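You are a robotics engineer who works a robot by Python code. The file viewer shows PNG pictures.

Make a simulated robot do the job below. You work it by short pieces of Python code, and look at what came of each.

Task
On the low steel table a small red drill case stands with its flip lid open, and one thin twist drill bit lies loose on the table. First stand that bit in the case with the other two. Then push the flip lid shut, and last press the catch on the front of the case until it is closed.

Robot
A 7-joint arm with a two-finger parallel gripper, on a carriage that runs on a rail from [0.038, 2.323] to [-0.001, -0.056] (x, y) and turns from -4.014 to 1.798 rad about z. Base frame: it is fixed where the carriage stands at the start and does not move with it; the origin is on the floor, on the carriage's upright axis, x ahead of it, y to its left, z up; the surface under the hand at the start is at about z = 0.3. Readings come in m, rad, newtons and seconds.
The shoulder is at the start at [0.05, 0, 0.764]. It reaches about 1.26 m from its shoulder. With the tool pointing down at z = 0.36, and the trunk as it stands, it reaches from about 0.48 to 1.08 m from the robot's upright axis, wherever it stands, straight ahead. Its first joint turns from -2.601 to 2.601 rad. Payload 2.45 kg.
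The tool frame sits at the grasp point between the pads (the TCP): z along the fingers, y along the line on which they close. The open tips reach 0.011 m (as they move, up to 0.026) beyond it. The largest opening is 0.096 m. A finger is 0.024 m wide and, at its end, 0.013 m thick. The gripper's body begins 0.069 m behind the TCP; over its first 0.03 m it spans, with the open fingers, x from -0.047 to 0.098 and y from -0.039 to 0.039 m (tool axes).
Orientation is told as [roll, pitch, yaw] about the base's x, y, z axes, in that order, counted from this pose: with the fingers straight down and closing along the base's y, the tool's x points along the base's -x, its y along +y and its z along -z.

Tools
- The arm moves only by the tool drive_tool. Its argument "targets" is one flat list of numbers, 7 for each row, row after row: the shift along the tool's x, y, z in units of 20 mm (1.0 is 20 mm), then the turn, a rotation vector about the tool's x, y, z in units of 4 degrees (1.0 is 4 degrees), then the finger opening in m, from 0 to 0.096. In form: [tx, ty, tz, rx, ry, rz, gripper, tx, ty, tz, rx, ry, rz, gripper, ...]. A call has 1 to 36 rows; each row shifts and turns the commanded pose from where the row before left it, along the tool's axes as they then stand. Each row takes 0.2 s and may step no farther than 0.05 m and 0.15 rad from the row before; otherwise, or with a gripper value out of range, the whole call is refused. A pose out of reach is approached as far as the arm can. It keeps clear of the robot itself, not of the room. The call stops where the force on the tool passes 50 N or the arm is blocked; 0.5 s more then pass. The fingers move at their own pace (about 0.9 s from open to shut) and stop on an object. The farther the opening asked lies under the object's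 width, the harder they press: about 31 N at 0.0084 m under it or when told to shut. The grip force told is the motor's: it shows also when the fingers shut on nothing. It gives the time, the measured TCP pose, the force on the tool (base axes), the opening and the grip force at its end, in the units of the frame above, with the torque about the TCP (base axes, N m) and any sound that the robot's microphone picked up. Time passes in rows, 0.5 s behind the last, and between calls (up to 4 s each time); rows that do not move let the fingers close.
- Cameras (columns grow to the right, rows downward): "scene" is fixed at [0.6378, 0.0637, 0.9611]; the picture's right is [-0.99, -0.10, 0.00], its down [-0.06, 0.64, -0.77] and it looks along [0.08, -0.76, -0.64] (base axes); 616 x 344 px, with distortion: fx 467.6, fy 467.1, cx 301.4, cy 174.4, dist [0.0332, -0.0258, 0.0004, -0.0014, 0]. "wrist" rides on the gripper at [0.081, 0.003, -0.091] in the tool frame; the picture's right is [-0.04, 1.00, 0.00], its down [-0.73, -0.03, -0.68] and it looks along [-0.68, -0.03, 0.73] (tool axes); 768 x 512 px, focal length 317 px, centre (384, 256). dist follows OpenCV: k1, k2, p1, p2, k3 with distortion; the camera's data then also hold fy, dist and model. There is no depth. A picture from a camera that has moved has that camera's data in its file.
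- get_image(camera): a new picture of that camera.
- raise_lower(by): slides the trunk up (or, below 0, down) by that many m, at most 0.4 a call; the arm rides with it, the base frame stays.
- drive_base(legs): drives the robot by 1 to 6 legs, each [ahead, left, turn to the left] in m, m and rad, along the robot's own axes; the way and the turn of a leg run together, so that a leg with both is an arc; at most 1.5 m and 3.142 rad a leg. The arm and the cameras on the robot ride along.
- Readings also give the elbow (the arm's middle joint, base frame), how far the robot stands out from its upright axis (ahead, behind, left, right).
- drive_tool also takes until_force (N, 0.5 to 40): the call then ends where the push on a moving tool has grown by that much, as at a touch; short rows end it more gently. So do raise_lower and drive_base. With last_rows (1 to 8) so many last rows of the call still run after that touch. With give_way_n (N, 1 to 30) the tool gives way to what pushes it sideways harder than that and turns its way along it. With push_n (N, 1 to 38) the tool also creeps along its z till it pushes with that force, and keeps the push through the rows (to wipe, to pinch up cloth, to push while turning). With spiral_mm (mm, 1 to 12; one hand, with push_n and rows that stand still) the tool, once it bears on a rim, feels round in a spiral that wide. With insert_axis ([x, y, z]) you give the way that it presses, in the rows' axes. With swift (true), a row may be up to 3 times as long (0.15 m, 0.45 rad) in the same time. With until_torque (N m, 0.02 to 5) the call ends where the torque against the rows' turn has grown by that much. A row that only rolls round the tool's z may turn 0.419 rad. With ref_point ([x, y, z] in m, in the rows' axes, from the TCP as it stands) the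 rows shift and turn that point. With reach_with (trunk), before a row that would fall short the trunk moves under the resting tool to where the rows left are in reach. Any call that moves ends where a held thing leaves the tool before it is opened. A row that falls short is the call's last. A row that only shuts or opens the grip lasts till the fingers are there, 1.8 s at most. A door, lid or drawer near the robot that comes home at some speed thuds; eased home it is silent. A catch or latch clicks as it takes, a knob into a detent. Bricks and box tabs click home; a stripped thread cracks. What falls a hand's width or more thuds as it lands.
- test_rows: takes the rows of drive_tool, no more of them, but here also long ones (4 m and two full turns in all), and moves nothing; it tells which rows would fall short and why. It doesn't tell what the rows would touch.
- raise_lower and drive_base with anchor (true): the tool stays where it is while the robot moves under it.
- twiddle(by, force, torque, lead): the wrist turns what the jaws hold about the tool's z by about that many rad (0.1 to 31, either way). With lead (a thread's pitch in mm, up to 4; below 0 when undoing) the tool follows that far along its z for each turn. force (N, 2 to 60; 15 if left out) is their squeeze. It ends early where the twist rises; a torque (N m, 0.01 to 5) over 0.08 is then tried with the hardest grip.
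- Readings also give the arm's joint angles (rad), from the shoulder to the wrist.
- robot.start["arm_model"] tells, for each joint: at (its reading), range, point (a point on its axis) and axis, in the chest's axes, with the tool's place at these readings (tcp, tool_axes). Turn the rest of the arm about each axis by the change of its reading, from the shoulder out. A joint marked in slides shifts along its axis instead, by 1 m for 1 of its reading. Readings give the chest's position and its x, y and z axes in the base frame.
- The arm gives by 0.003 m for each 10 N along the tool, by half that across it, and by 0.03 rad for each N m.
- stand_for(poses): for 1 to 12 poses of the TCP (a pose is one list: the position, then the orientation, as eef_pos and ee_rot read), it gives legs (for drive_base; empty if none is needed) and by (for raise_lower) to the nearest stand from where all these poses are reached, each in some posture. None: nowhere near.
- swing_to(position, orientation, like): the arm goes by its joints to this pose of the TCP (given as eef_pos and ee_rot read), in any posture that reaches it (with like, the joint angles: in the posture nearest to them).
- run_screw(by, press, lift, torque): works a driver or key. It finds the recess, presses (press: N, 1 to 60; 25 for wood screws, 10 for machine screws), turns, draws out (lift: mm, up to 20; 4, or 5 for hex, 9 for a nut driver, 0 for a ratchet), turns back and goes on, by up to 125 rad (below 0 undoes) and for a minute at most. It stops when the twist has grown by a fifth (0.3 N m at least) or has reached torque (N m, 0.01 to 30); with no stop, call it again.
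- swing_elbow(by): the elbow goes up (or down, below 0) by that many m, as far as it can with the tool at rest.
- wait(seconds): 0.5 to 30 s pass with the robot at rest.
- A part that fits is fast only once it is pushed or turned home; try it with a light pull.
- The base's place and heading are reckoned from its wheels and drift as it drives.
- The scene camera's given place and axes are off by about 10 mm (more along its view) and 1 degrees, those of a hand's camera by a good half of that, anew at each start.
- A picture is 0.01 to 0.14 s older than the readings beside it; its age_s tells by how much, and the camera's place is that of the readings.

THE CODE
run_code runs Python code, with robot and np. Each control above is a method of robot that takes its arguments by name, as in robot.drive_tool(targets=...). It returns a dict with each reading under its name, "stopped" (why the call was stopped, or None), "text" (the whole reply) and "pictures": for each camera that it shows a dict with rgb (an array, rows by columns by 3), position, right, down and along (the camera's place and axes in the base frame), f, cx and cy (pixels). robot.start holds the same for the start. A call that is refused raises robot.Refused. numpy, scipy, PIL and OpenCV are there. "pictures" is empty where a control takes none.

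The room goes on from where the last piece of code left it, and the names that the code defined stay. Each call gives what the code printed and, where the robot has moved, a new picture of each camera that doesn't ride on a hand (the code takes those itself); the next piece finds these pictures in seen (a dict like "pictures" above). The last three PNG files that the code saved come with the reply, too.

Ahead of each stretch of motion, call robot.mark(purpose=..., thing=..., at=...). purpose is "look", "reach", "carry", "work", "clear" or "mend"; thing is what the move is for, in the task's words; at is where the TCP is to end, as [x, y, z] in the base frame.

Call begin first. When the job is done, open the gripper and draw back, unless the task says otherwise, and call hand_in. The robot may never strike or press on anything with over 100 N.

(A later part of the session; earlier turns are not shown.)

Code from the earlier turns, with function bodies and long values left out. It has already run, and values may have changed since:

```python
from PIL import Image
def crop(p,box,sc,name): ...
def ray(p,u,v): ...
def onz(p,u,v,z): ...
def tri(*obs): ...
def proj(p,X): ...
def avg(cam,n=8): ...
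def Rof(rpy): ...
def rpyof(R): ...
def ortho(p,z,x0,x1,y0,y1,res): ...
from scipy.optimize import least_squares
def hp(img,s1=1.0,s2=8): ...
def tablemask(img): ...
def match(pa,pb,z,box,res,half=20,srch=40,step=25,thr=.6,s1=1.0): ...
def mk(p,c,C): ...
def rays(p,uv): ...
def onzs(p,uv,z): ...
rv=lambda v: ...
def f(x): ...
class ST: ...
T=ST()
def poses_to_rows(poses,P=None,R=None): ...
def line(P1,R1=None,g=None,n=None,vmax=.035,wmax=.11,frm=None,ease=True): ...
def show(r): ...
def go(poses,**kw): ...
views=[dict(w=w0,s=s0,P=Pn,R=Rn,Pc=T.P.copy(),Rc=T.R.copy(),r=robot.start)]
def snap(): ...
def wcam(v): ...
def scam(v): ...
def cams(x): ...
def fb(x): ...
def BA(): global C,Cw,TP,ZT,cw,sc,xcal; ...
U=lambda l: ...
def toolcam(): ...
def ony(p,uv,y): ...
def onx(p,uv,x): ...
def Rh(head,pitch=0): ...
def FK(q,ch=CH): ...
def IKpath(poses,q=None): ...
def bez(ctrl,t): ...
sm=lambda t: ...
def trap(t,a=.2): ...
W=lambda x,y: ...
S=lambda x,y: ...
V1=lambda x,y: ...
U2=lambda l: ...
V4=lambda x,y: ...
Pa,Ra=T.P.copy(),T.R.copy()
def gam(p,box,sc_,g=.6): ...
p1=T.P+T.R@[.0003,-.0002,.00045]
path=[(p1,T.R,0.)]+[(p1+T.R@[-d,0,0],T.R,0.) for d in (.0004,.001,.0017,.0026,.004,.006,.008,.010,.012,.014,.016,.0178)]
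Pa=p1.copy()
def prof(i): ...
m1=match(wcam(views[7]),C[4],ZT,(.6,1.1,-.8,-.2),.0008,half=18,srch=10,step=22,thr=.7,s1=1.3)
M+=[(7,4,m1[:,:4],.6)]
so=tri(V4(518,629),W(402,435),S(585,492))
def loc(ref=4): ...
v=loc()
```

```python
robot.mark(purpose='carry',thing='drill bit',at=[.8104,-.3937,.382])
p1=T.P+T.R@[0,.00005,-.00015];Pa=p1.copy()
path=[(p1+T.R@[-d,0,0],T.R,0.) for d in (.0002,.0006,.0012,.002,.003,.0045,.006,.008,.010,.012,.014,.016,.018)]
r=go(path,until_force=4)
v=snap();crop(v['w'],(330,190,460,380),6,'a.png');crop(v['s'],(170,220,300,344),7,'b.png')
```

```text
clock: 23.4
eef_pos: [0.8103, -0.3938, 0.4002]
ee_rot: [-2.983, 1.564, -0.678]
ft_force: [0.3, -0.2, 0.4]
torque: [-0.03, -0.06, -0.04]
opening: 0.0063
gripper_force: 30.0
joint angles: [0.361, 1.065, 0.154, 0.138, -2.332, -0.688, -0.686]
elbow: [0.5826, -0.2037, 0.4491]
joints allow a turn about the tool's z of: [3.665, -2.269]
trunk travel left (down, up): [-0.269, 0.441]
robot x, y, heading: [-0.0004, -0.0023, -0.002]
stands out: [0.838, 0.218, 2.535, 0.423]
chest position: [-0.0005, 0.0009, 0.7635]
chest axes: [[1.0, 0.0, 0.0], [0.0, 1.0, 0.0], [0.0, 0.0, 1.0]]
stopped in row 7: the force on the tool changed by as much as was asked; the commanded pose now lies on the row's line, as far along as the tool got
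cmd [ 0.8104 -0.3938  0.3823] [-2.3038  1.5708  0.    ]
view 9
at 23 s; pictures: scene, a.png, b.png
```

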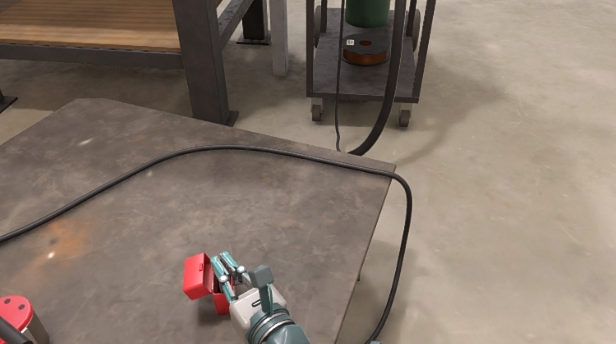

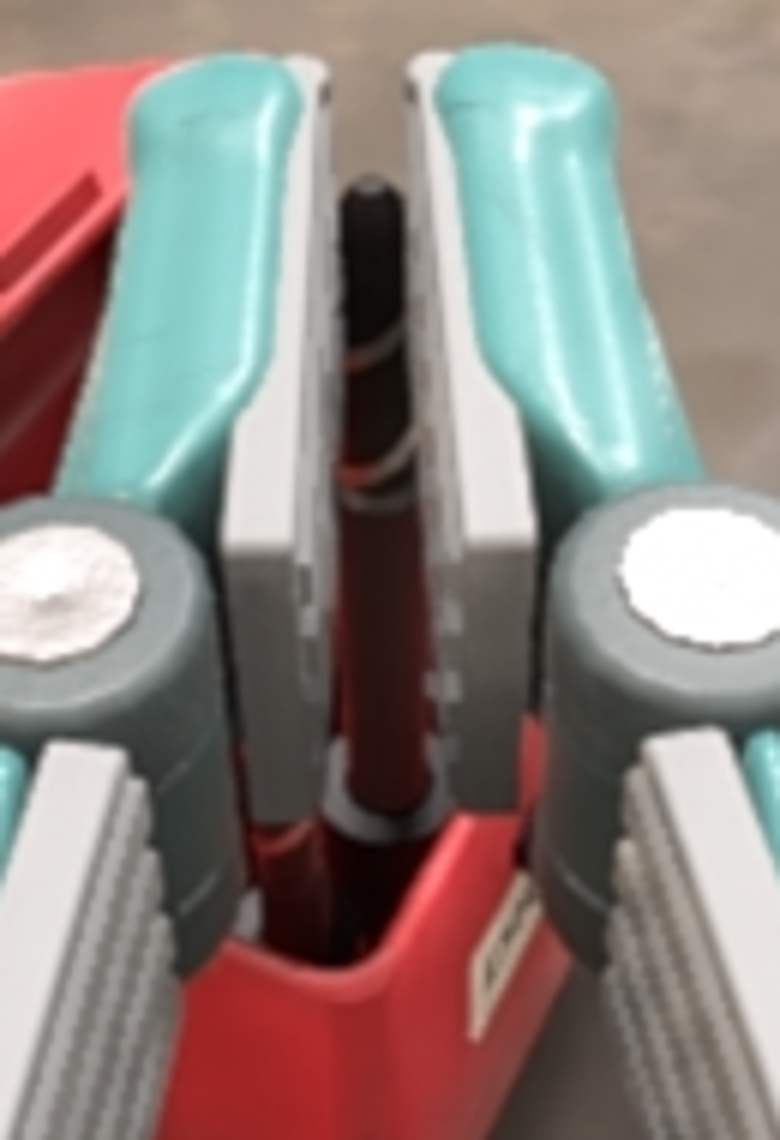

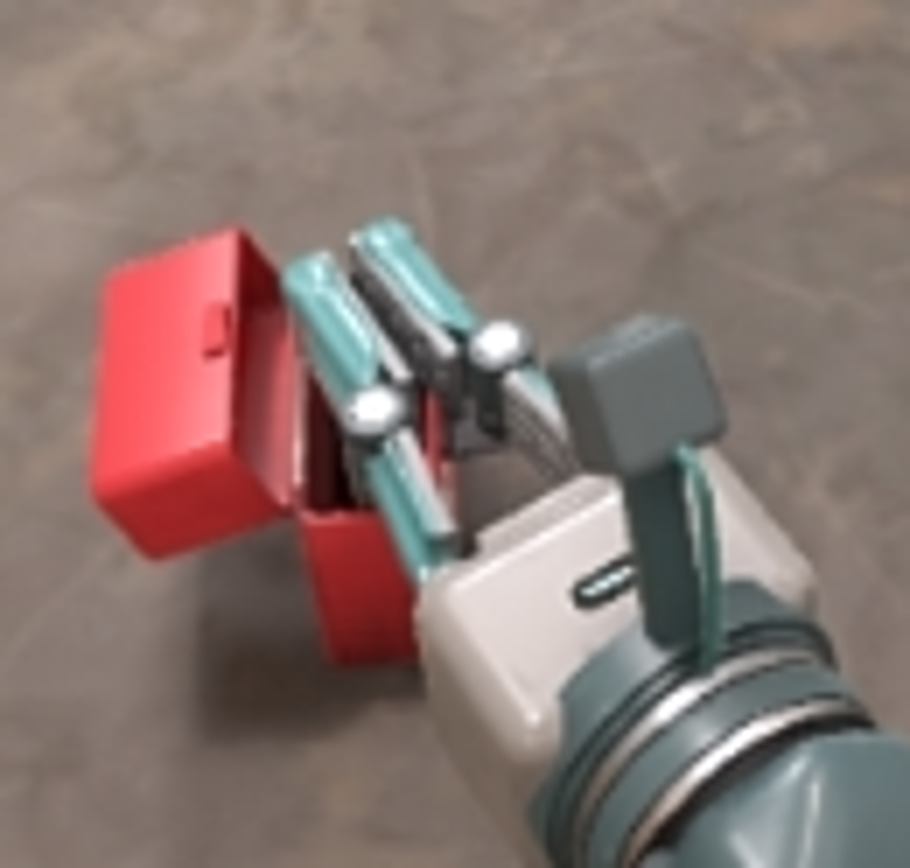

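```python
T.P=np.r_[Pa[:2],.3995];T.R=Ra.copy();views.pop()
v=loc();prof(9)
Image.fromarray(np.hstack([gam(views[i]['w'],(379,300,410,340),16) for i in(6,7,9)])).save('a.png')
for i in (4,5,6,7,8,9):
    r=views[i]['r'];R=views[i]['R'];print(i,(R.T@r['ft_force']).round(2),(R.T@r['torque']).round(3),TP[i][0])
```

```text
view 9
371 367
socket in tool [-0.06555161  0.00007103  0.02276814] [[394.72947841 320.20507419]] down [-0.99997281  0.00036247 -0.00736553] [ 0.81020068 -0.39366934  0.39998215]
 R [40. 38. 38. 38. 32. 24. 40. 52. 52. 50. 34. 18. 18. 19. 19. 19. 18. 18.]
 G [17. 16. 16. 16. 14. 13. 34. 48. 48. 44. 26.  7.  3.  4.  4.  3.  3.  4.]
9 313 [69 55 60 86 72 35 17 17 17 17 17 18 17 17 18 18 21 44 78 87 80 83 84]
9 315 [ 73  82 111 114  86  41  18  17  17  17  17  17  17  17  17  17  20  42  77  90  87  81  80]
9 317 [ 70  82 113 114  88  43  18  17  16  17  16  17  17  16  15  16  18  28  53  87  90  72  60]
9 319 [ 66  87 114 112  67  26  16  16  16  16  16  16  16  15  15  16  18  20  25  59  84  70  58]
9 321 [ 67  90 111 108  70  29  16  16  15  15  16  16  16  14  14  14  18  20  30  66  83  70  58]
9 323 [ 73 103 109 109 100  60  24  14  15  16  16  16  16  15  14  14  12  26  54  77  82  79  72]
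9 325 [ 53  89 106 107 101  93  82  60  35  24  17   9   7   6   6  15  35  50  63  75  76  63  56]
4 [0.   0.13 0.15] [-0.01  -0.036  0.019] [ 0.81063629 -0.39393321  0.44694256]
5 [ 0.1  -0.58  0.25] [-0.01   0.013  0.015] [ 0.80980204 -0.39390117  0.40379193]
6 [ 1.1  -0.11  0.64] [ 0.01   0.05  -0.004] [ 0.80960329 -0.39380498  0.4000702 ]
7 [ 1.61  0.62 -1.09] [-0.01   0.036 -0.005] [ 0.81031882 -0.3943825   0.39997698]
8 [ 0.6  -0.27 -0.29] [-0.    -0.001  0.028] [ 0.81033914 -0.39397191  0.4002215 ]
9 [ 0.4  -0.09  0.35] [-0.04   0.063  0.024] [ 0.81020068 -0.39366934  0.39998215]
at 23 s; pictures: a.png
```

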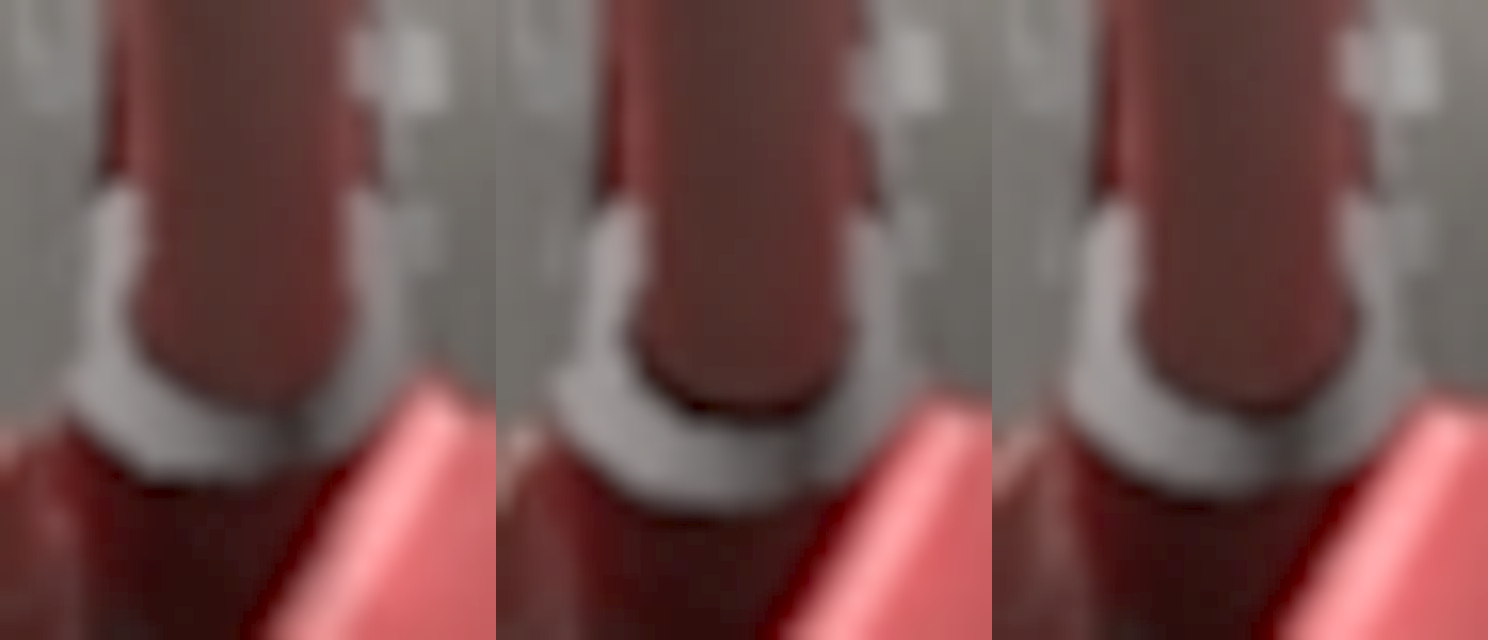

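```python
robot.mark(purpose='carry',thing='drill bit',at=[.8100,-.3938,.382])
p1=T.P+T.R@[0,.00038,-.0003]
r=go([(p1,T.R,0.),(p1+T.R@[-.0002,0,0],T.R,0.)])
v=loc();prof(10)
Image.fromarray(np.hstack([gam(views[i]['w'],(379,300,410,340),16) for i in(6,9,10)])).save('a.png')
```

```text
clock: 23.9
eef_pos: [0.8103, -0.3938, 0.4002]
ee_rot: [-3.014, 1.564, -0.711]
ft_force: [-0.2, 0.9, 1.3]
torque: [0.0, -0.02, 0.0]
opening: 0.0063
gripper_force: 29.4
joint angles: [0.361, 1.065, 0.154, 0.138, -2.33, -0.686, -0.686]
elbow: [0.5826, -0.2037, 0.4491]
joints allow a turn about the tool's z of: [3.665, -2.269]
trunk travel left (down, up): [-0.269, 0.441]
robot x, y, heading: [-0.0004, -0.0023, -0.002]
stands out: [0.838, 0.218, 2.535, 0.423]
chest position: [-0.0005, 0.0009, 0.7636]
chest axes: [[1.0, 0.0, 0.0001], [0.0, 1.0, 0.0], [-0.0001, 0.0, 1.0]]
cmd [ 0.8099 -0.3938  0.3993] [-2.3038  1.5708  0.    ]
view 10
369 364
socket in tool [-0.06550108  0.00019499  0.02280635] [[394.94037414 320.10641497]] down [-0.99997538  0.00023833 -0.00701242] [ 0.81018612 -0.39367274  0.39993959]
 R [38. 37. 36. 36. 31. 24. 40. 50. 52. 51. 30. 15. 16. 18. 18. 18. 18. 18.]
 G [16. 15. 14. 15. 14. 13. 34. 46. 47. 46. 22.  2.  2.  4.  3.  4.  4.  3.]
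10 313 [67 54 60 83 69 34 17 16 17 17 17 17 17 17 17 16 19 43 78 85 78 81 81]
10 315 [ 71  80 109 111  84  40  16  16  17  16  17  16  15  16  16  16  19  39  71  87  85  79  78]
10 317 [ 67  79 110 112  86  43  16  15  16  17  16  16  16  15  15  16  18  27  53  84  88  70  60]
10 319 [ 64  85 112 110  65  24  16  15  15  16  16  16  16  15  14  14  17  19  22  56  82  68  57]
10 321 [ 65  87 108 106  68  28  16  16  15  15  15  15  15  14  14  14  17  19  30  66  79  67  55]
10 323 [ 72 100 107 107  99  61  26  14  14  16  15  15  15  14  14  13  10  23  52  72  79  77  72]
10 325 [ 52  87 104 104  98  91  81  56  31  22  16  10   9   6   5   9  26  44  58  72  73  60  54]
at 24 s; pictures: scene, a.png
```

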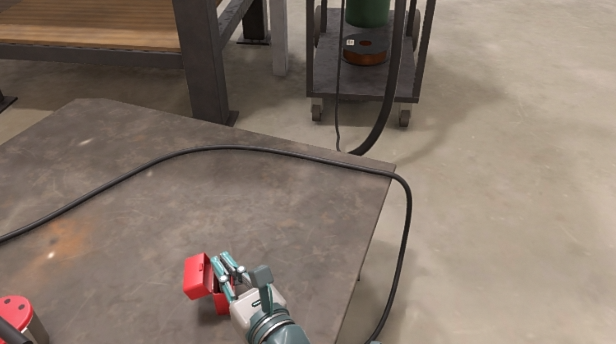

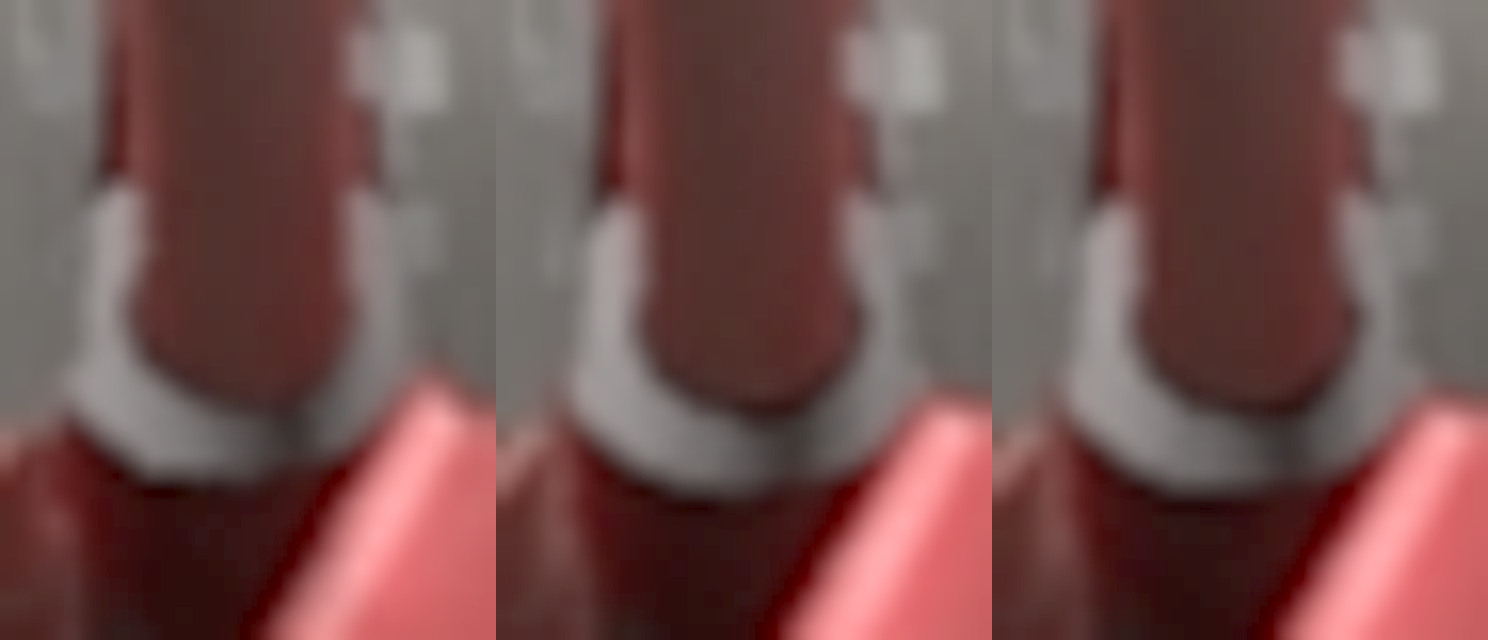

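```python
p1=T.P+T.R@[0,.0005,-.00015]
r=go([(p1,T.R,0.)])
v=loc();prof(11)
Image.fromarray(np.hstack([gam(views[i]['w'],(379,300,410,340),16) for i in(6,10,11)])).save('a.png')
```

```text
clock: 24.7
eef_pos: [0.8091, -0.3936, 0.3999]
ee_rot: [1.748, 1.57, -2.23]
ft_force: [0.1, 0.3, 2.9]
torque: [-0.05, -0.03, -0.03]
opening: 0.0063
gripper_force: 29.8
joint angles: [0.361, 1.065, 0.154, 0.138, -2.325, -0.681, -0.693]
elbow: [0.5855, -0.2018, 0.4472]
joints allow a turn about the tool's z of: [3.665, -2.269]
trunk travel left (down, up): [-0.269, 0.441]
robot x, y, heading: [-0.0004, -0.0023, -0.002]
stands out: [0.837, 0.219, 2.535, 0.423]
chest position: [-0.0007, 0.001, 0.7636]
chest axes: [[1.0, 0.0, 0.0002], [0.0, 1.0, -0.0001], [-0.0002, 0.0001, 1.0]]
cmd [ 0.8094 -0.394   0.3993] [-2.3038  1.5708  0.    ]
view 11
373 370
socket in tool [-0.06551935 -0.00034725  0.02376785] [[393.9249677  318.74285652]] down [-0.99999953 -0.00095162  0.0002052 ] [ 0.80949695 -0.39363447  0.40002453]
 R [40. 40. 38. 37. 36. 38. 36. 35. 32. 20. 18. 20. 20. 20. 20. 20. 20. 20.]
 G [17. 16. 16. 16. 20. 28. 30. 30. 24.  8.  3.  4.  4.  4.  3.  3.  2.  1.]
11 313 [ 69  82 104 105  72  33  19  19  19  20  20  20  19  18  18  17  19  44  80  91  85  83  81]
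11 315 [ 73  83 107 105  69  32  20  19  19  19  19  18  18  17  16  16  18  42  76  86  84  80  78]
11 317 [ 69  85 104  72  37  23  20  18  18  18  18  18  16  16  16  15  17  34  66  83  83  69  60]
11 319 [ 66  88 105  64  27  24  21  18  18  18  18  17  16  15  15  14  16  30  58  77  79  65  57]
11 321 [ 66  87 105  90  49  25  20  19  18  17  17  16  15  14  14  14  19  37  59  71  71  60  52]
11 323 [ 86 104 106 100  92  70  42  23  16  16  16  16  16  14  14  18  32  48  59  64  59  52  59]
11 325 [49 68 91 98 95 88 80 69 53 46 34 22 14 10 11 22 38 50 51 39 34 61 91]
at 25 s; pictures: scene, a.png
```

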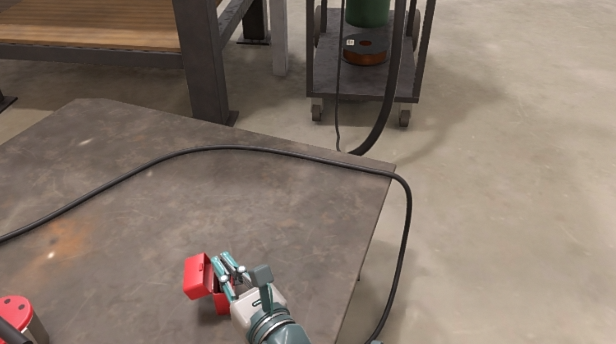

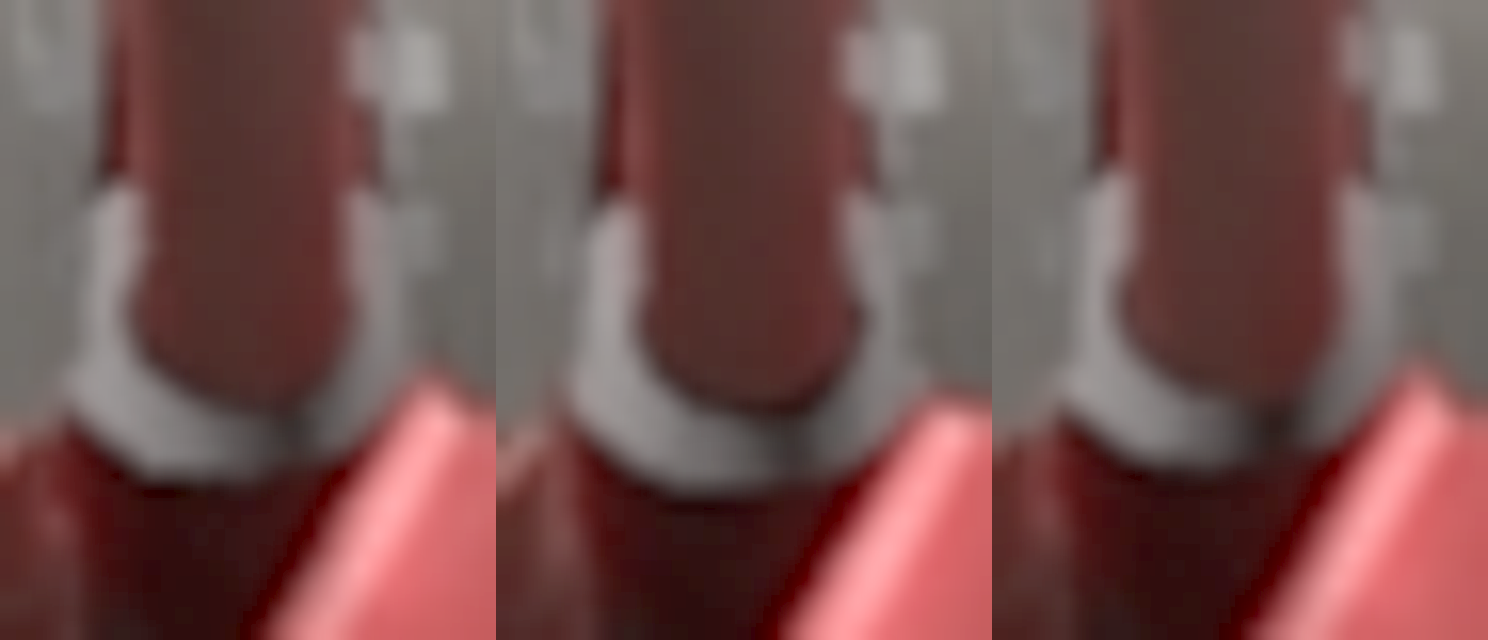

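```python
robot.mark(purpose='work',thing='drill bit into its socket in the case',at=[.810,-.394,.382])
r=robot.drive_tool(targets=[0,0,0,0,0,0,0.]*3,push_n=7,spiral_mm=2,insert_axis=[-1,0,0]);T.last=r;print(r['text'])
T.P=np.array(r['eef_pos'])
v=loc();crop(v['w'],(330,190,460,380),6,'a.png');crop(v['s'],(170,220,300,344),7,'b.png')
```

```text
clock: 41.8
eef_pos: [0.8109, -0.3927, 0.3991]
ee_rot: [2.313, 1.565, -1.692]
ft_force: [-3.6, -0.4, 6.2]
mean force: [0.07, -0.28, 6.63]
torque: [-0.1, 0.12, -0.08]
opening: 0.0063
gripper_force: 30.1
joint angles: [0.354, 1.065, 0.155, 0.14, -2.292, -0.705, -0.723]
elbow: [0.5901, -0.1986, 0.445]
joints allow a turn about the tool's z of: [3.665, -2.269]
the tool went since the first touch: [0.0014, 0.0005, -0.0016]
trunk travel left (down, up): [-0.269, 0.441]
robot x, y, heading: [-0.0004, -0.0023, -0.002]
stands out: [0.838, 0.218, 2.535, 0.422]
chest position: [-0.0009, 0.0011, 0.7636]
chest axes: [[1.0, 0.0, 0.0006], [0.0, 1.0, -0.0003], [-0.0006, 0.0003, 1.0]]
view 12
374 369
socket in tool [-0.06398273  0.00021802  0.02339125] [[394.90284056 317.59124287]] down [-0.9999754  -0.00525447 -0.0046456 ] [ 0.81054614 -0.3928019   0.39847135]
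at 42 s; pictures: scene, a.png, b.png
```

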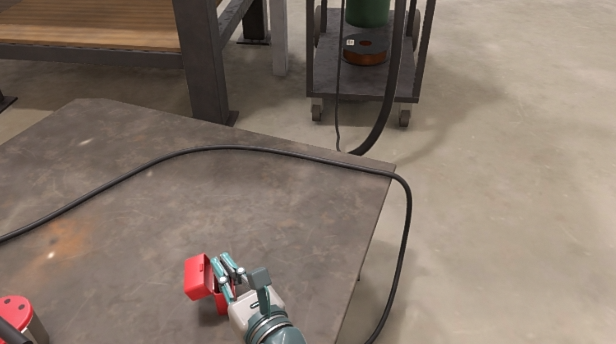

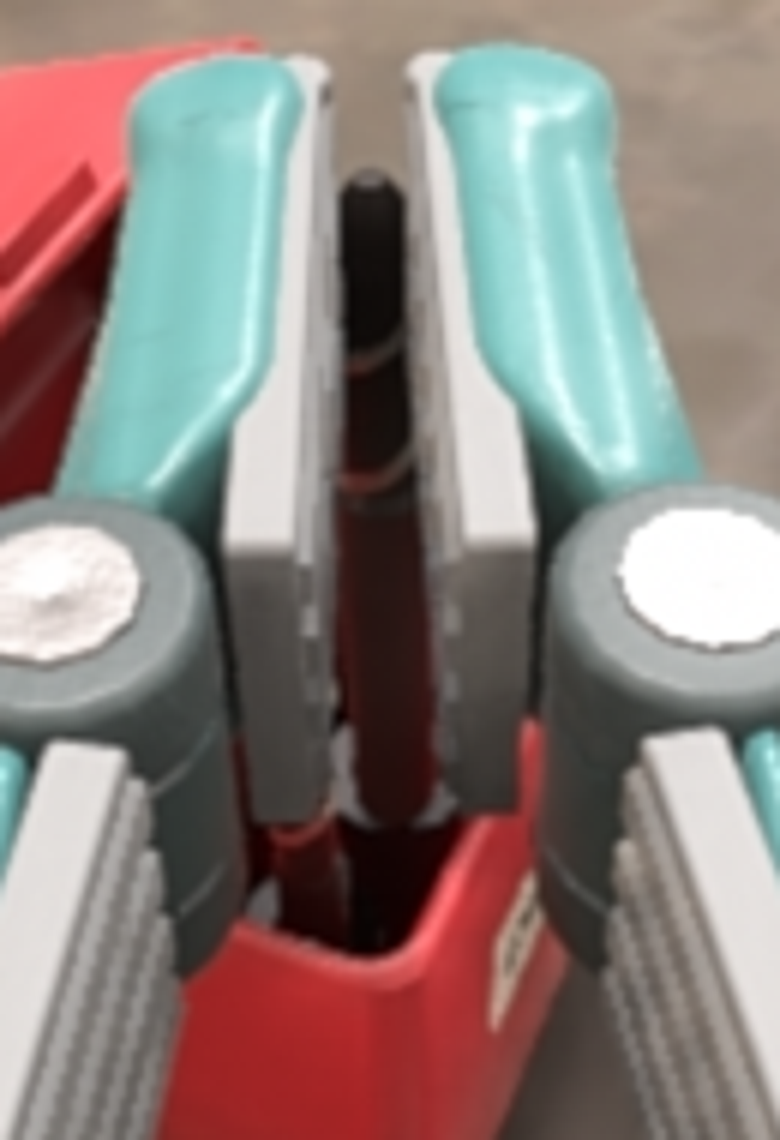

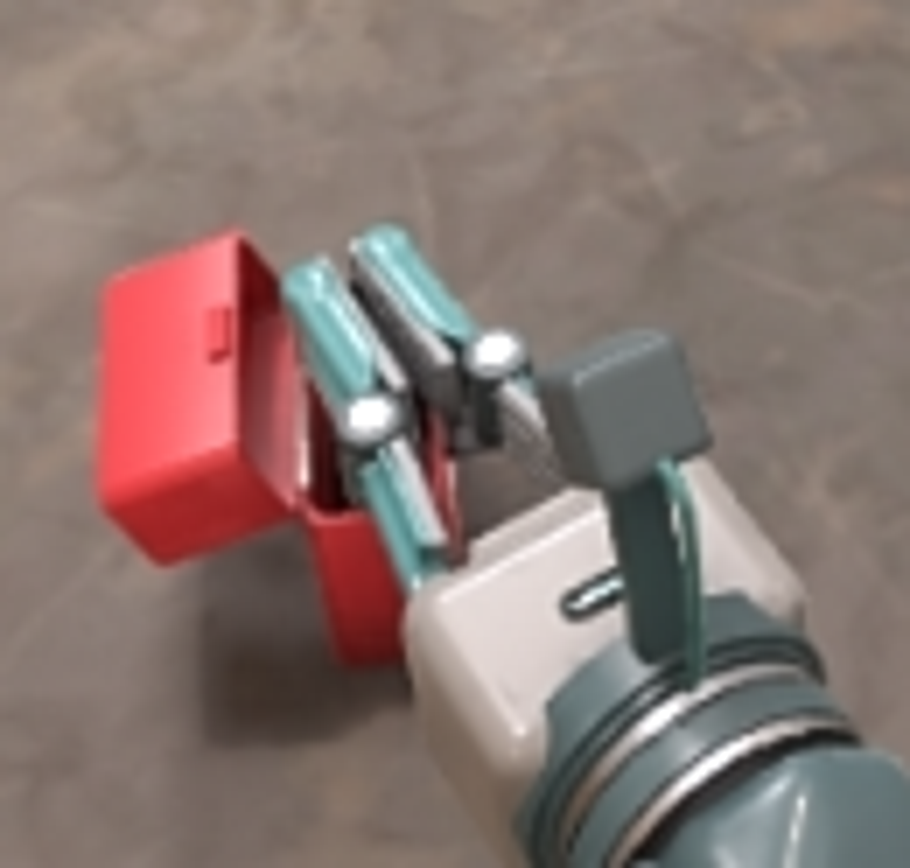

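```python
Image.fromarray(np.hstack([gam(views[i]['w'],(372,290,420,365),13) for i in(11,12)])).save('a.png')
Image.fromarray(np.hstack([gam(views[i]['w'],(379,212,410,282),14) for i in(11,12)])).save('b.png')
Image.fromarray(np.hstack([gam(views[i]['w'],(245,190,460,420),4,.8) for i in(11,12)])).save('c.png')
prof(12)
for i in(11,12):
    a=views[i]['w']['rgb'].astype(int);print(a[214:228,391:393,1].mean(1));print(a[244:282,391:394,0].mean(1).round())
r=views[12]['r'];R=views[12]['R'];print(R.T@r['ft_force'],R.T@r['torque'],R)
```

```text
R [36. 35. 36. 35. 34. 32. 32. 34. 24. 20. 20. 20. 18. 18. 18. 18. 18. 18.]
 G [14. 14. 14. 14. 13. 13. 16. 18.  8.  4.  4.  4.  3.  3.  3.  4.  3.  3.]
12 313 [ 73  73  91 112 113  83  40  17  16  16  17  17  17  16  16  15  15  16  31  60  71  72  74]
12 315 [ 64  70  98 114 112  87  44  17  16  16  15  15  16  15  15  15  14  14  22  46  64  68  69]
12 317 [ 64  67  86 114 112  69  28  16  15  15  15  15  15  15  14  13  13  12  18  29  41  52  51]
12 319 [ 60  59  76 101 109  78  36  16  14  14  14  14  14  13  13  14  12  12  16  29  39  45  47]
12 321 [ 60  67  97 108 112 106  58  18  14  14  14  14  14  14  13  13  12  12  24  57  82  64  48]
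12 323 [ 48  69 104 110 111 105  63  23  13  13  14  14  13  13  13  13  12  14  38  71  88  92  87]
12 325 [63 91 78 58 70 91 90 63 30 14 13 13 13 13 13 13 20 43 71 86 84 63 37]
[135.5 135.5 137.  139.5 133.  106.5 103.5 103.   60.5  30.5  27.5  25.   23.5  22. ]
[15. 18. 28. 44. 54. 53. 37. 22. 20. 20. 21. 22. 23. 24. 24. 24. 24. 25. 25. 25. 25. 27. 39. 65. 89. 85. 62. 38. 39. 56. 57. 46. 38. 38. 39. 39. 39.
 40.]
[133.  133.5 136.  130.  106.  102.5 100.5  55.5  29.   29.   27.5  25.5  23.   21.5]
[16. 15. 16. 27. 43. 54. 52. 37. 24. 21. 21. 21. 22. 23. 24. 24. 24. 24. 24. 25. 25. 26. 28. 33. 48. 68. 74. 62. 40. 36. 36. 37. 35. 36. 37. 37. 38.
 38.]
[ 6.19507141  3.02263564 -2.01115986] [-0.07937828 -0.00231647 -0.1565047 ] [[ 0.00070081 -0.76005974  0.64985283]
 [ 0.00575377 -0.64983916 -0.76004997]
 [ 0.9999832   0.00427176  0.00391779]]
at 42 s; pictures: a.png, b.png, c.png
```

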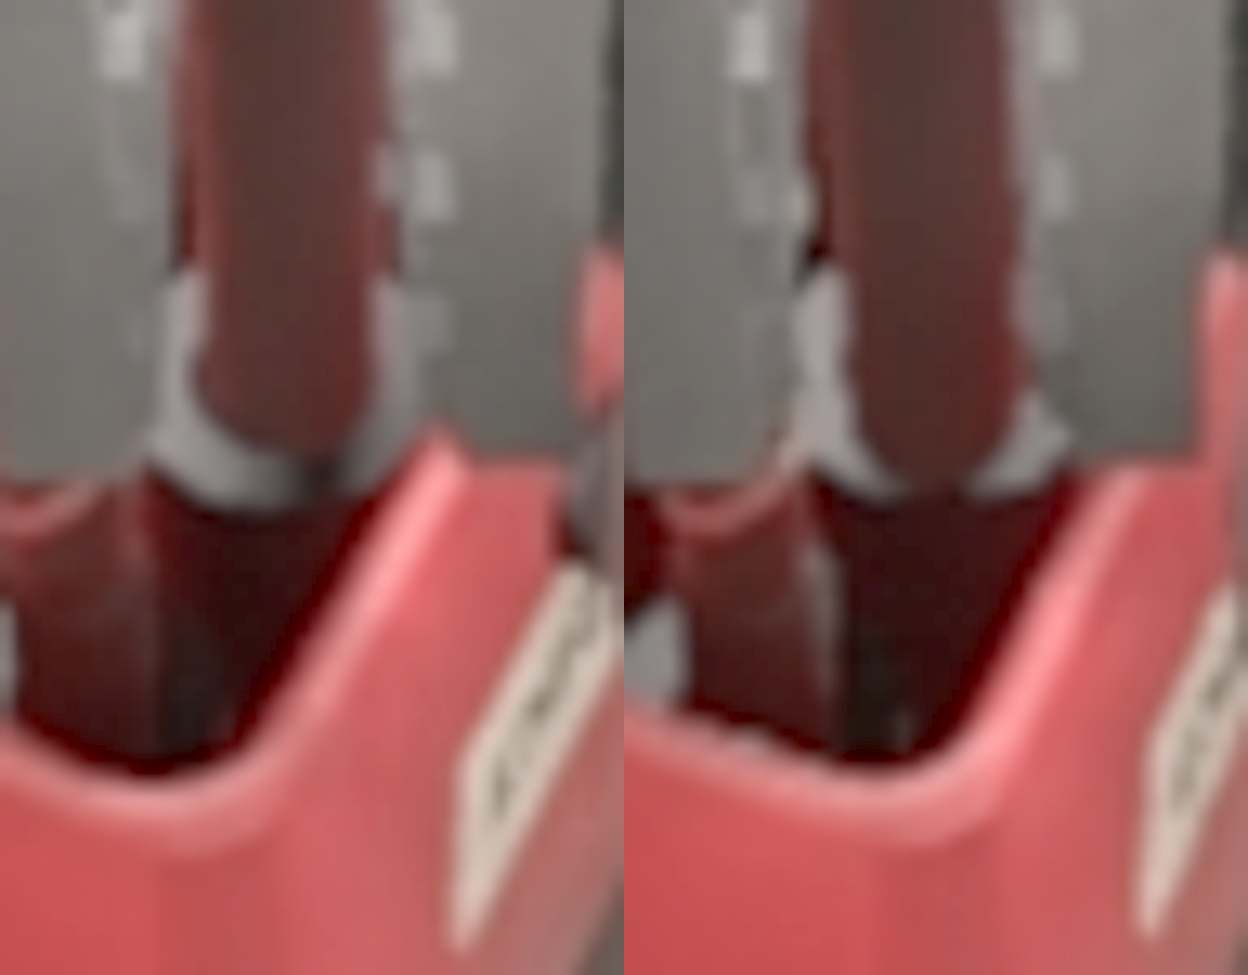

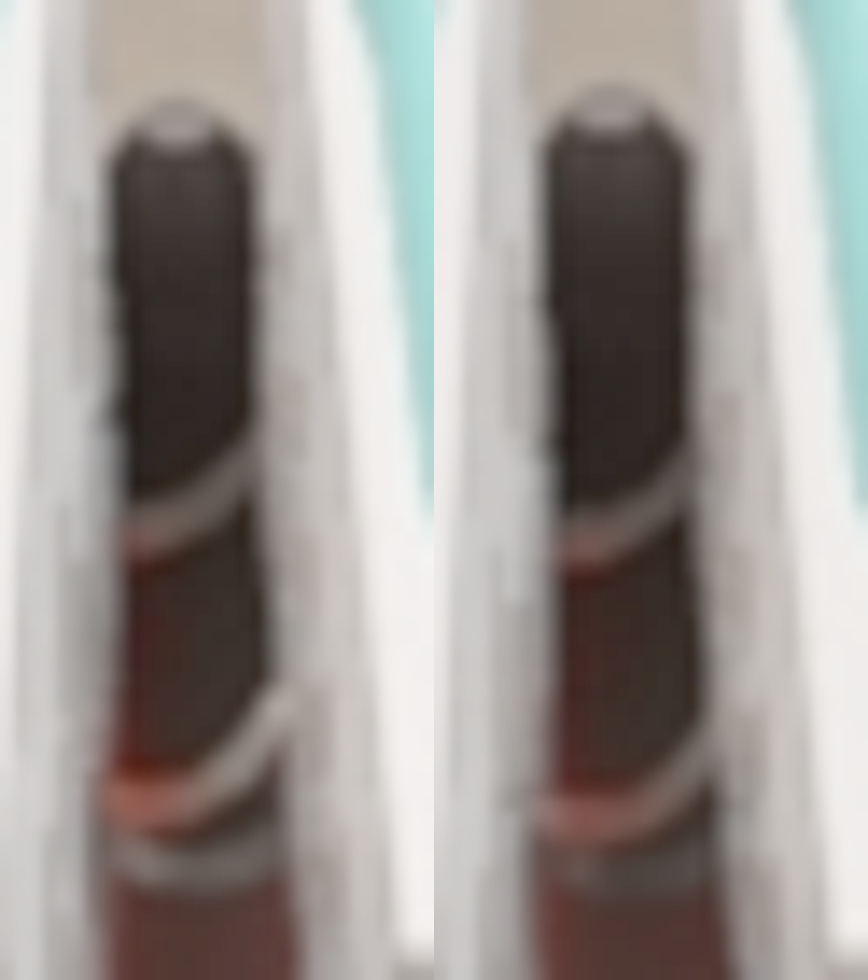

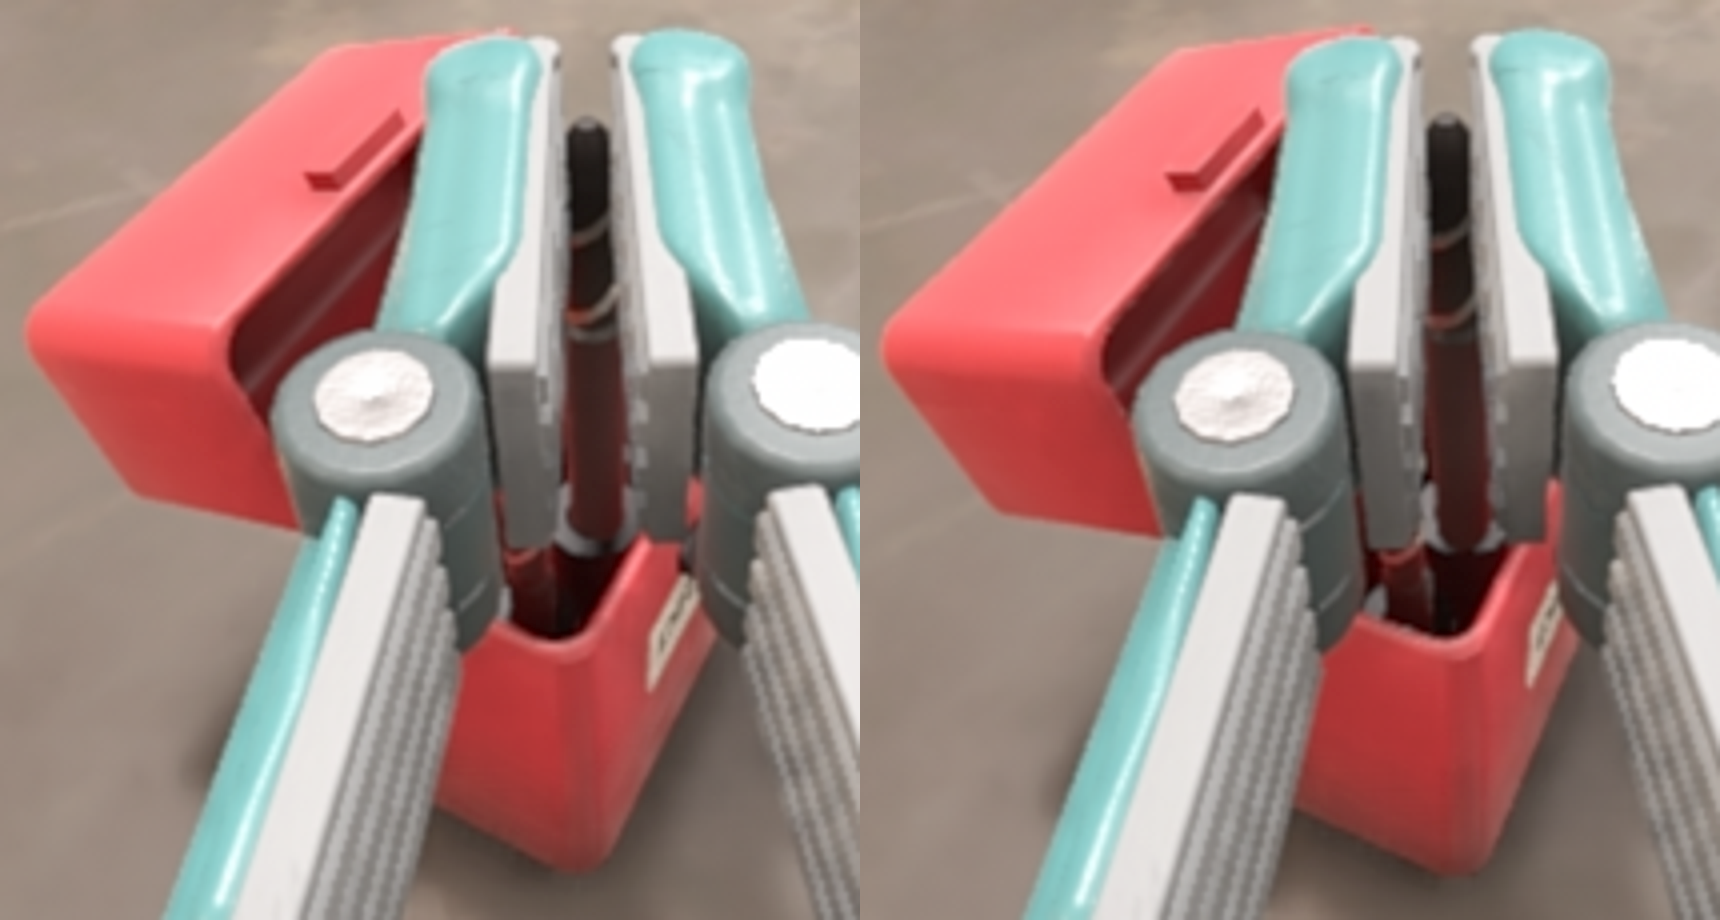

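```python
tc=toolcam()
# in-hand pose of the bit from its top point and lowest silhouette point
def bitfit(vtop,vbot,L=None,z0=None):
    def e(x):
        top=np.array([x[0],0,x[1]]);a=x[2] if L else 0;l=L or x[2]
        d=np.array([-np.cos(a),0,-np.sin(a)]);nr=np.array([np.sin(a),0,-np.cos(a)])
        end=top+d*l
        r=[proj(tc,top)[0,1]-vtop,proj(tc,end+nr*.00375)[0,1]-vbot]
        r.append((x[1]-z0)*1e4 if not L else (end[0]-z0)*1e4)
        e.end=end;return r
    o=least_squares(e,[.003,.023,0.0 if L else .068],x_scale=.01);e(o.x);return o.x,e.end
x0,e0=bitfit(220.3,325.25,None,.0230);print(x0,e0)
for vb in(327,327.5,328): print(bitfit(219.2,vb,x0[2],e0[0]+.0015))
S12=onzs(C[12],[(395.9,318.2)],.3345)[0];print(S12,tri(V4(518,629),W(402,435),S(585,492)))
T.R=Rh(-49.47);T.P=(TP[12][0]+np.array([.0008,0,-.0017]))
BE=np.array([-.064,.0003,.0203])
R1=Rh(-49.47,5.4);fw=Rh(-49.47)[:,2]
P1=S12+[0,0,.002]-fw*.0006-R1@BE
robot.mark(purpose='mend',thing='drill bit',at=[float(k) for k in P1])
end0=T.P+T.R@BE;end1=P1+R1@BE
path=[]
for a_,b_,c_ in[(.6,0,0),(1,.1,.1),(1.1,.4,.4),(1.1,.75,.75),(1.05,1,1),(1,1,1)]:
    R=Rh(-49.47,5.4*c_);e_=end0+(end1-end0)*[b_,b_,a_];path.append((e_-R@BE,R,0.))
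r=go(path)
v=loc();prof(13)
Image.fromarray(np.hstack([gam(views[i]['w'],(372,290,420,365),13) for i in(12,13)])).save('a.png');crop(v['s'],(170,220,300,344),7,'b.png')
```

```text
[0.00303032 0.023      0.06830396] [-0.06527364  0.          0.023     ]
(array([0.00452414, 0.0217262 , 0.0134474 ]), array([-0.06377364,  0.        ,  0.02080772]))
(array([0.00451875, 0.02173351, 0.01840062]), array([-0.06377364,  0.        ,  0.02047675]))
(array([0.00451166, 0.02174315, 0.02337666]), array([-0.06377364,  0.        ,  0.02014657]))
[ 0.82496124 -0.41119022  0.3345    ] (array([ 0.8256, -0.4111,  0.3346]), [0.0002, 0.0001, 0.0002])
clock: 43.3
eef_pos: [0.8174, -0.399, 0.4012]
ee_rot: [0.015, 1.476, 2.317]
ft_force: [0.0, 0.2, -0.3]
torque: [0.0, 0.0, 0.02]
opening: 0.0063
gripper_force: 30.2
joint angles: [0.367, 1.098, 0.152, 0.136, -2.189, -0.586, -0.819]
elbow: [0.587, -0.2083, 0.4669]
joints allow a turn about the tool's z of: [3.84, -2.094]
trunk travel left (down, up): [-0.269, 0.441]
robot x, y, heading: [-0.0004, -0.0023, -0.002]
stands out: [0.845, 0.219, 2.535, 0.429]
chest position: [-0.0005, 0.0009, 0.7636]
chest axes: [[1.0, 0.0, 0.0], [0.0, 1.0, 0.0], [0.0, 0.0, 1.0]]
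cmd [ 0.8156 -0.3998  0.4021] [-0.      1.4765  2.2782]
view 13
380 375
socket in tool [-0.06523572  0.0014707   0.02107115] [[397.30866634 322.40273113]] down [-0.99556409 -0.00160431  0.09407216] [ 0.81683264 -0.39902217  0.40152619]
 R [40. 39. 39. 39. 38. 38. 38. 34. 20. 18. 20. 20. 22. 18. 20. 24. 24. 24.]
 G [18. 17. 16. 16. 16. 15. 16. 15.  6. 10. 16. 16. 14.  6.  3.  3.  2.  2.]
13 313 [99 94 48  8 18 26 24 22 21 22 22 22 22 22 21 21 20 23 49 75 70 73 76]
13 315 [100  83  48  28  45  35  23  21  21  20  21  21  21  20  20  20  19  24  66 110  99  77  77]
13 317 [ 84  82  87 110 120  71  26  20  20  20  20  20  21  20  19  18  18  23  63 108 105  71  54]
13 319 [ 64  79 108 126 125  70  24  19  19  19  19  19  19  19  18  17  17  20  26  36  57  51  46]
13 321 [ 66  84 113 128 125  72  24  17  17  18  17  17  17  17  17  16  16  19  23   8  15  40  46]
13 323 [ 68  74 108 122 117  75  31  16  16  16  16  16  16  16  16  15  16  19  22   8  31  77  96]
13 325 [ 48  58 101 112 109  96  66  30  15  15  15  15  15  16  16  16  16  14   3   8  49  91  97]
at 43 s; pictures: scene, a.png, b.png
```

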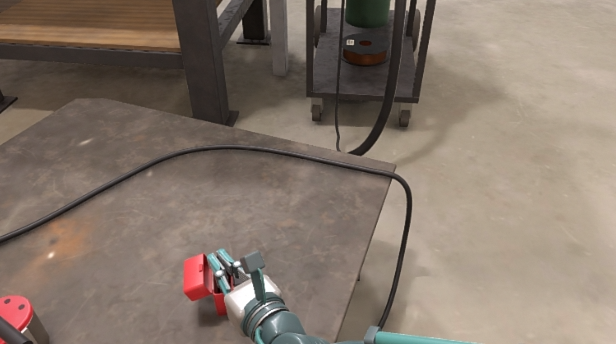

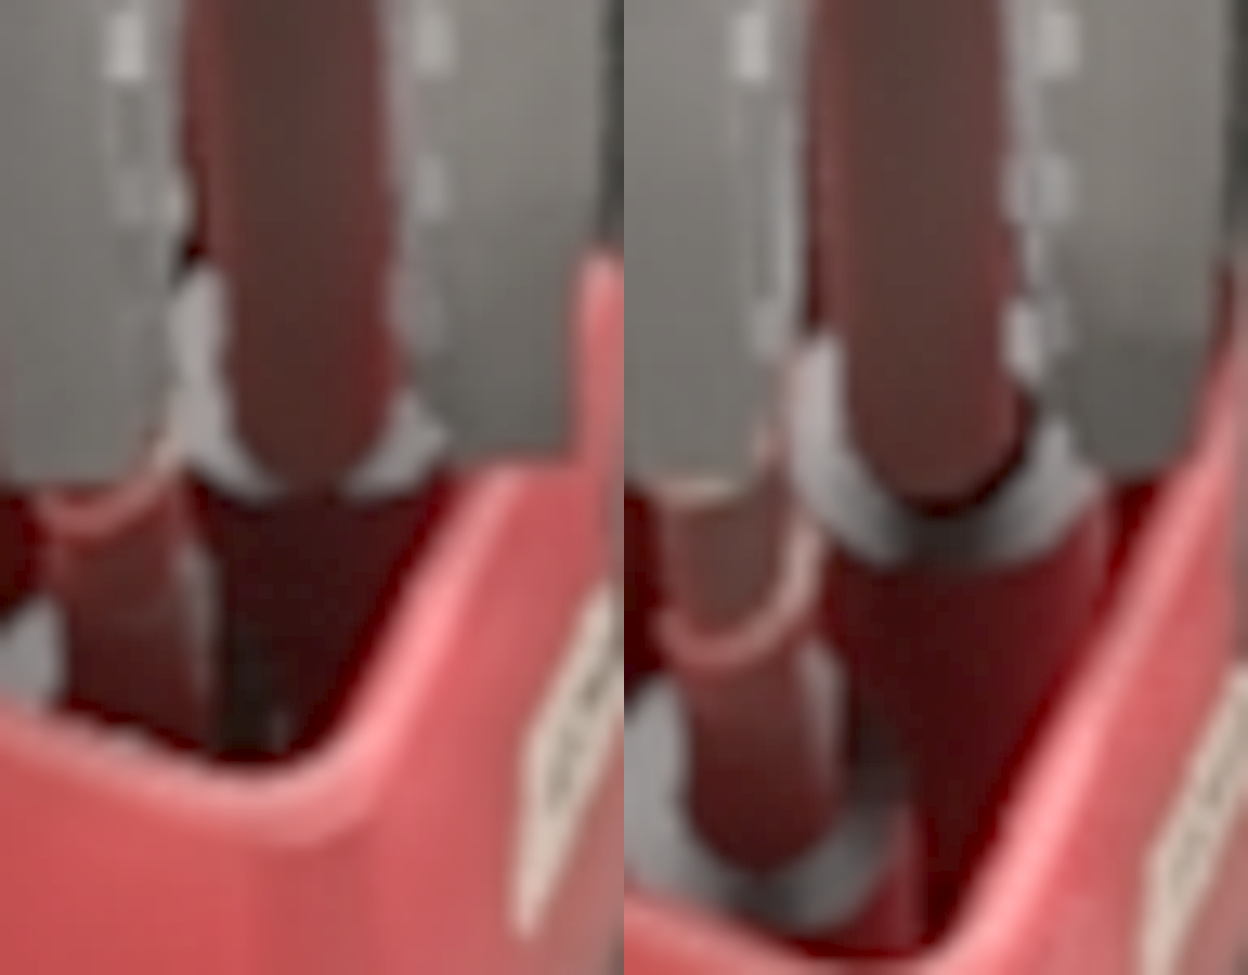

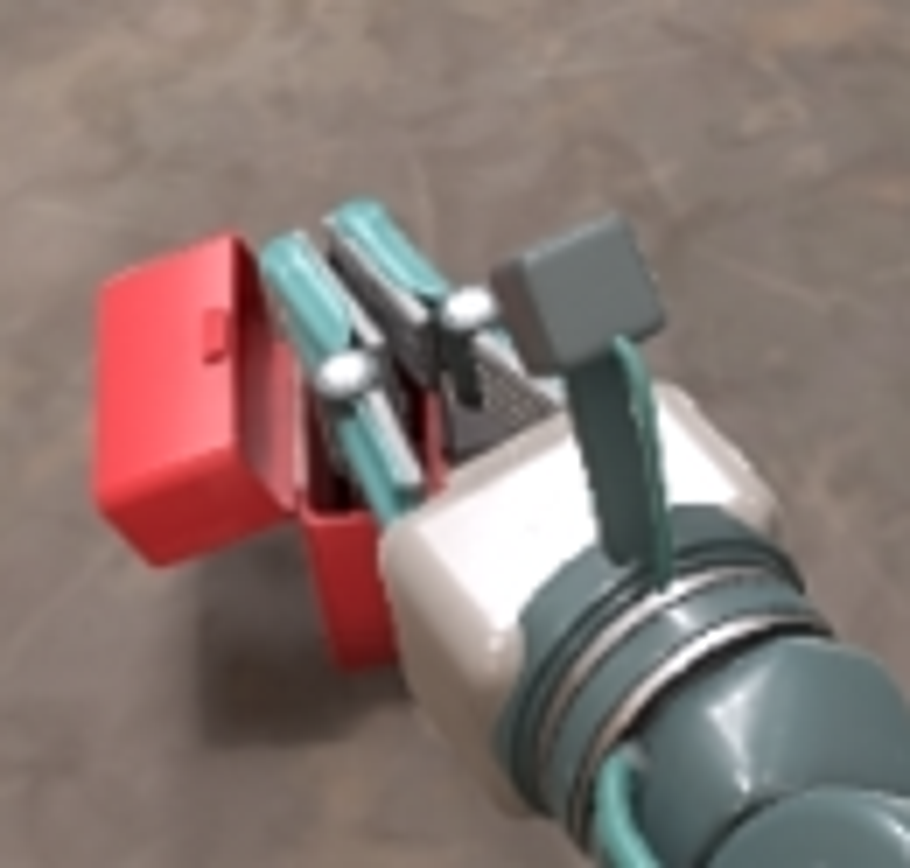

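```python
a=views[13]['w']['rgb'].astype(int);print(a[214:228,391:393,1].mean(1));print(a[322:338,395:398,0].mean(1).round(),a[322:338,395:398,1].mean(1).round())
P,R=TP[13];S13=onzs(C[13],[(396.6,323.2)],.3346)[0];print(S13,R.T@(S13-P),np.degrees(np.arctan2(R[1,2],R[0,2])))
hd=np.degrees(np.arctan2(R[1,2],R[0,2]));H=Rh(hd)
for dx in(.001,.0015,.002):
    x_,e_=bitfit(219.2,328.1,x0[2],e0[0]+dx);e_[1]=onx(tc,[(395.15,322)],e_[0])[0,1];print(x_,e_,'socket-end (up,right,fwd)',H.T@(S13-(P+R@e_)))
```

```text
[145.  142.5 138.5 128.   98.   94.   92.5  54.5  34.5  35.   32.5  31.   28.5  26.5]
[40. 40. 40. 40. 40. 36. 18. 10. 15. 16. 16. 20. 23. 26. 27. 27.] [16. 16. 16. 16. 17. 16.  3.  1.  9. 10.  9.  8.  5.  3.  3.  3.]
[ 0.82557467 -0.41046936  0.3346    ] [-0.06528073  0.00106716  0.02058795] -47.96295199540461
[0.0040001  0.02243738 0.02974706] [-0.06427364  0.00028793  0.02040584] socket-end (up,right,fwd) [-0.0010185   0.00078085  0.00008669]
[0.00451003 0.02174536 0.02437466] [-0.06377364  0.00028793  0.02008063] socket-end (up,right,fwd) [-0.00154688  0.00078165  0.00036341]
[0.00501793 0.02105608 0.01904653] [-0.06327364  0.00028793  0.01975521] socket-end (up,right,fwd) [-0.00207527  0.00078246  0.00064036]
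at 43 s; pictures: none, as the robot has not moved
```

```python
T.R=Rh(-48,5.4);T.P=TP[13][0].copy();views[13]['Pc']=T.P.copy();H=Rh(-48)
robot.mark(purpose='carry',thing='drill bit',at=[.811,-.395,.382])
r=go([(T.P+H@[-.0002,.00085,0],T.R,0.)])
v=loc();prof(14)
def off(i):
    P,R=TP[i];print('socket-end (up,right,fwd)',H.T@(S13-(P+R@[-.0638,.00029,.0201])),proj(C[i],S13))
off(14)
Image.fromarray(np.hstack([gam(views[i]['w'],(372,290,420,365),13) for i in(13,14)])).save('a.png')
```

```text
clock: 43.9
eef_pos: [0.8159, -0.3988, 0.4021]
ee_rot: [0.017, 1.477, 2.319]
ft_force: [0.2, 0.2, 0.0]
torque: [0.0, 0.0, 0.0]
opening: 0.0063
gripper_force: 29.6
joint angles: [0.368, 1.096, 0.152, 0.136, -2.19, -0.586, -0.817]
elbow: [0.5879, -0.21, 0.4676]
joints allow a turn about the tool's z of: [3.84, -2.094]
trunk travel left (down, up): [-0.269, 0.441]
robot x, y, heading: [-0.0004, -0.0023, -0.002]
stands out: [0.844, 0.219, 2.535, 0.429]
chest position: [-0.0005, 0.0009, 0.7636]
chest axes: [[1.0, 0.0, 0.0], [0.0, 1.0, 0.0], [0.0, 0.0, 1.0]]
cmd [ 0.8162 -0.3996  0.4013] [0.     1.4765 2.3038]
view 14
378 376
socket in tool [-0.06494133  0.00054855  0.02089711] [[395.63367622 322.41885462]] down [-0.99550056 -0.00179752  0.09473858] [ 0.81638879 -0.39976907  0.40122791]
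 R [37. 37. 36. 36. 36. 36. 36. 32. 18. 10. 14. 14. 14. 16. 19. 22. 22. 22.]
 G [16. 16. 16. 14. 14. 14. 14. 14.  4.  2.  9. 10.  7.  6.  4.  2.  2.  2.]
14 313 [94 91 46  9 20 23 20 20 19 20 20 20 20 20 20 19 18 22 30 32 48 68 73]
14 315 [ 96  78  56  87 102  60  22  18  18  19  19  19  19  19  18  17  17  24  60  95  84  72  73]
14 317 [ 81  89 114 124 114  62  21  18  18  18  18  18  18  18  17  16  16  21  58  98  94  64  51]
14 319 [ 64  86 116 124 117  65  20  16  17  17  17  17  17  17  17  16  14  19  56  99 102  64  42]
14 321 [ 62  87 117 119  88  43  17  16  15  15  15  16  16  15  15  14  14  16  30  64  97  69  44]
14 323 [ 92 110 118 112  68  25  16  15  14  14  15  14  14  14  14  13  14  15  22  53  95  99  90]
14 325 [ 89 105 108 106  88  45  16  15  15  14  14  14  14  14  14  14  15  12  23  60  89  91  88]
socket-end (up,right,fwd) [-0.00121125 -0.00006839  0.00013298] [[395.05916733 323.3238053 ]]
at 44 s; pictures: scene, a.png
```

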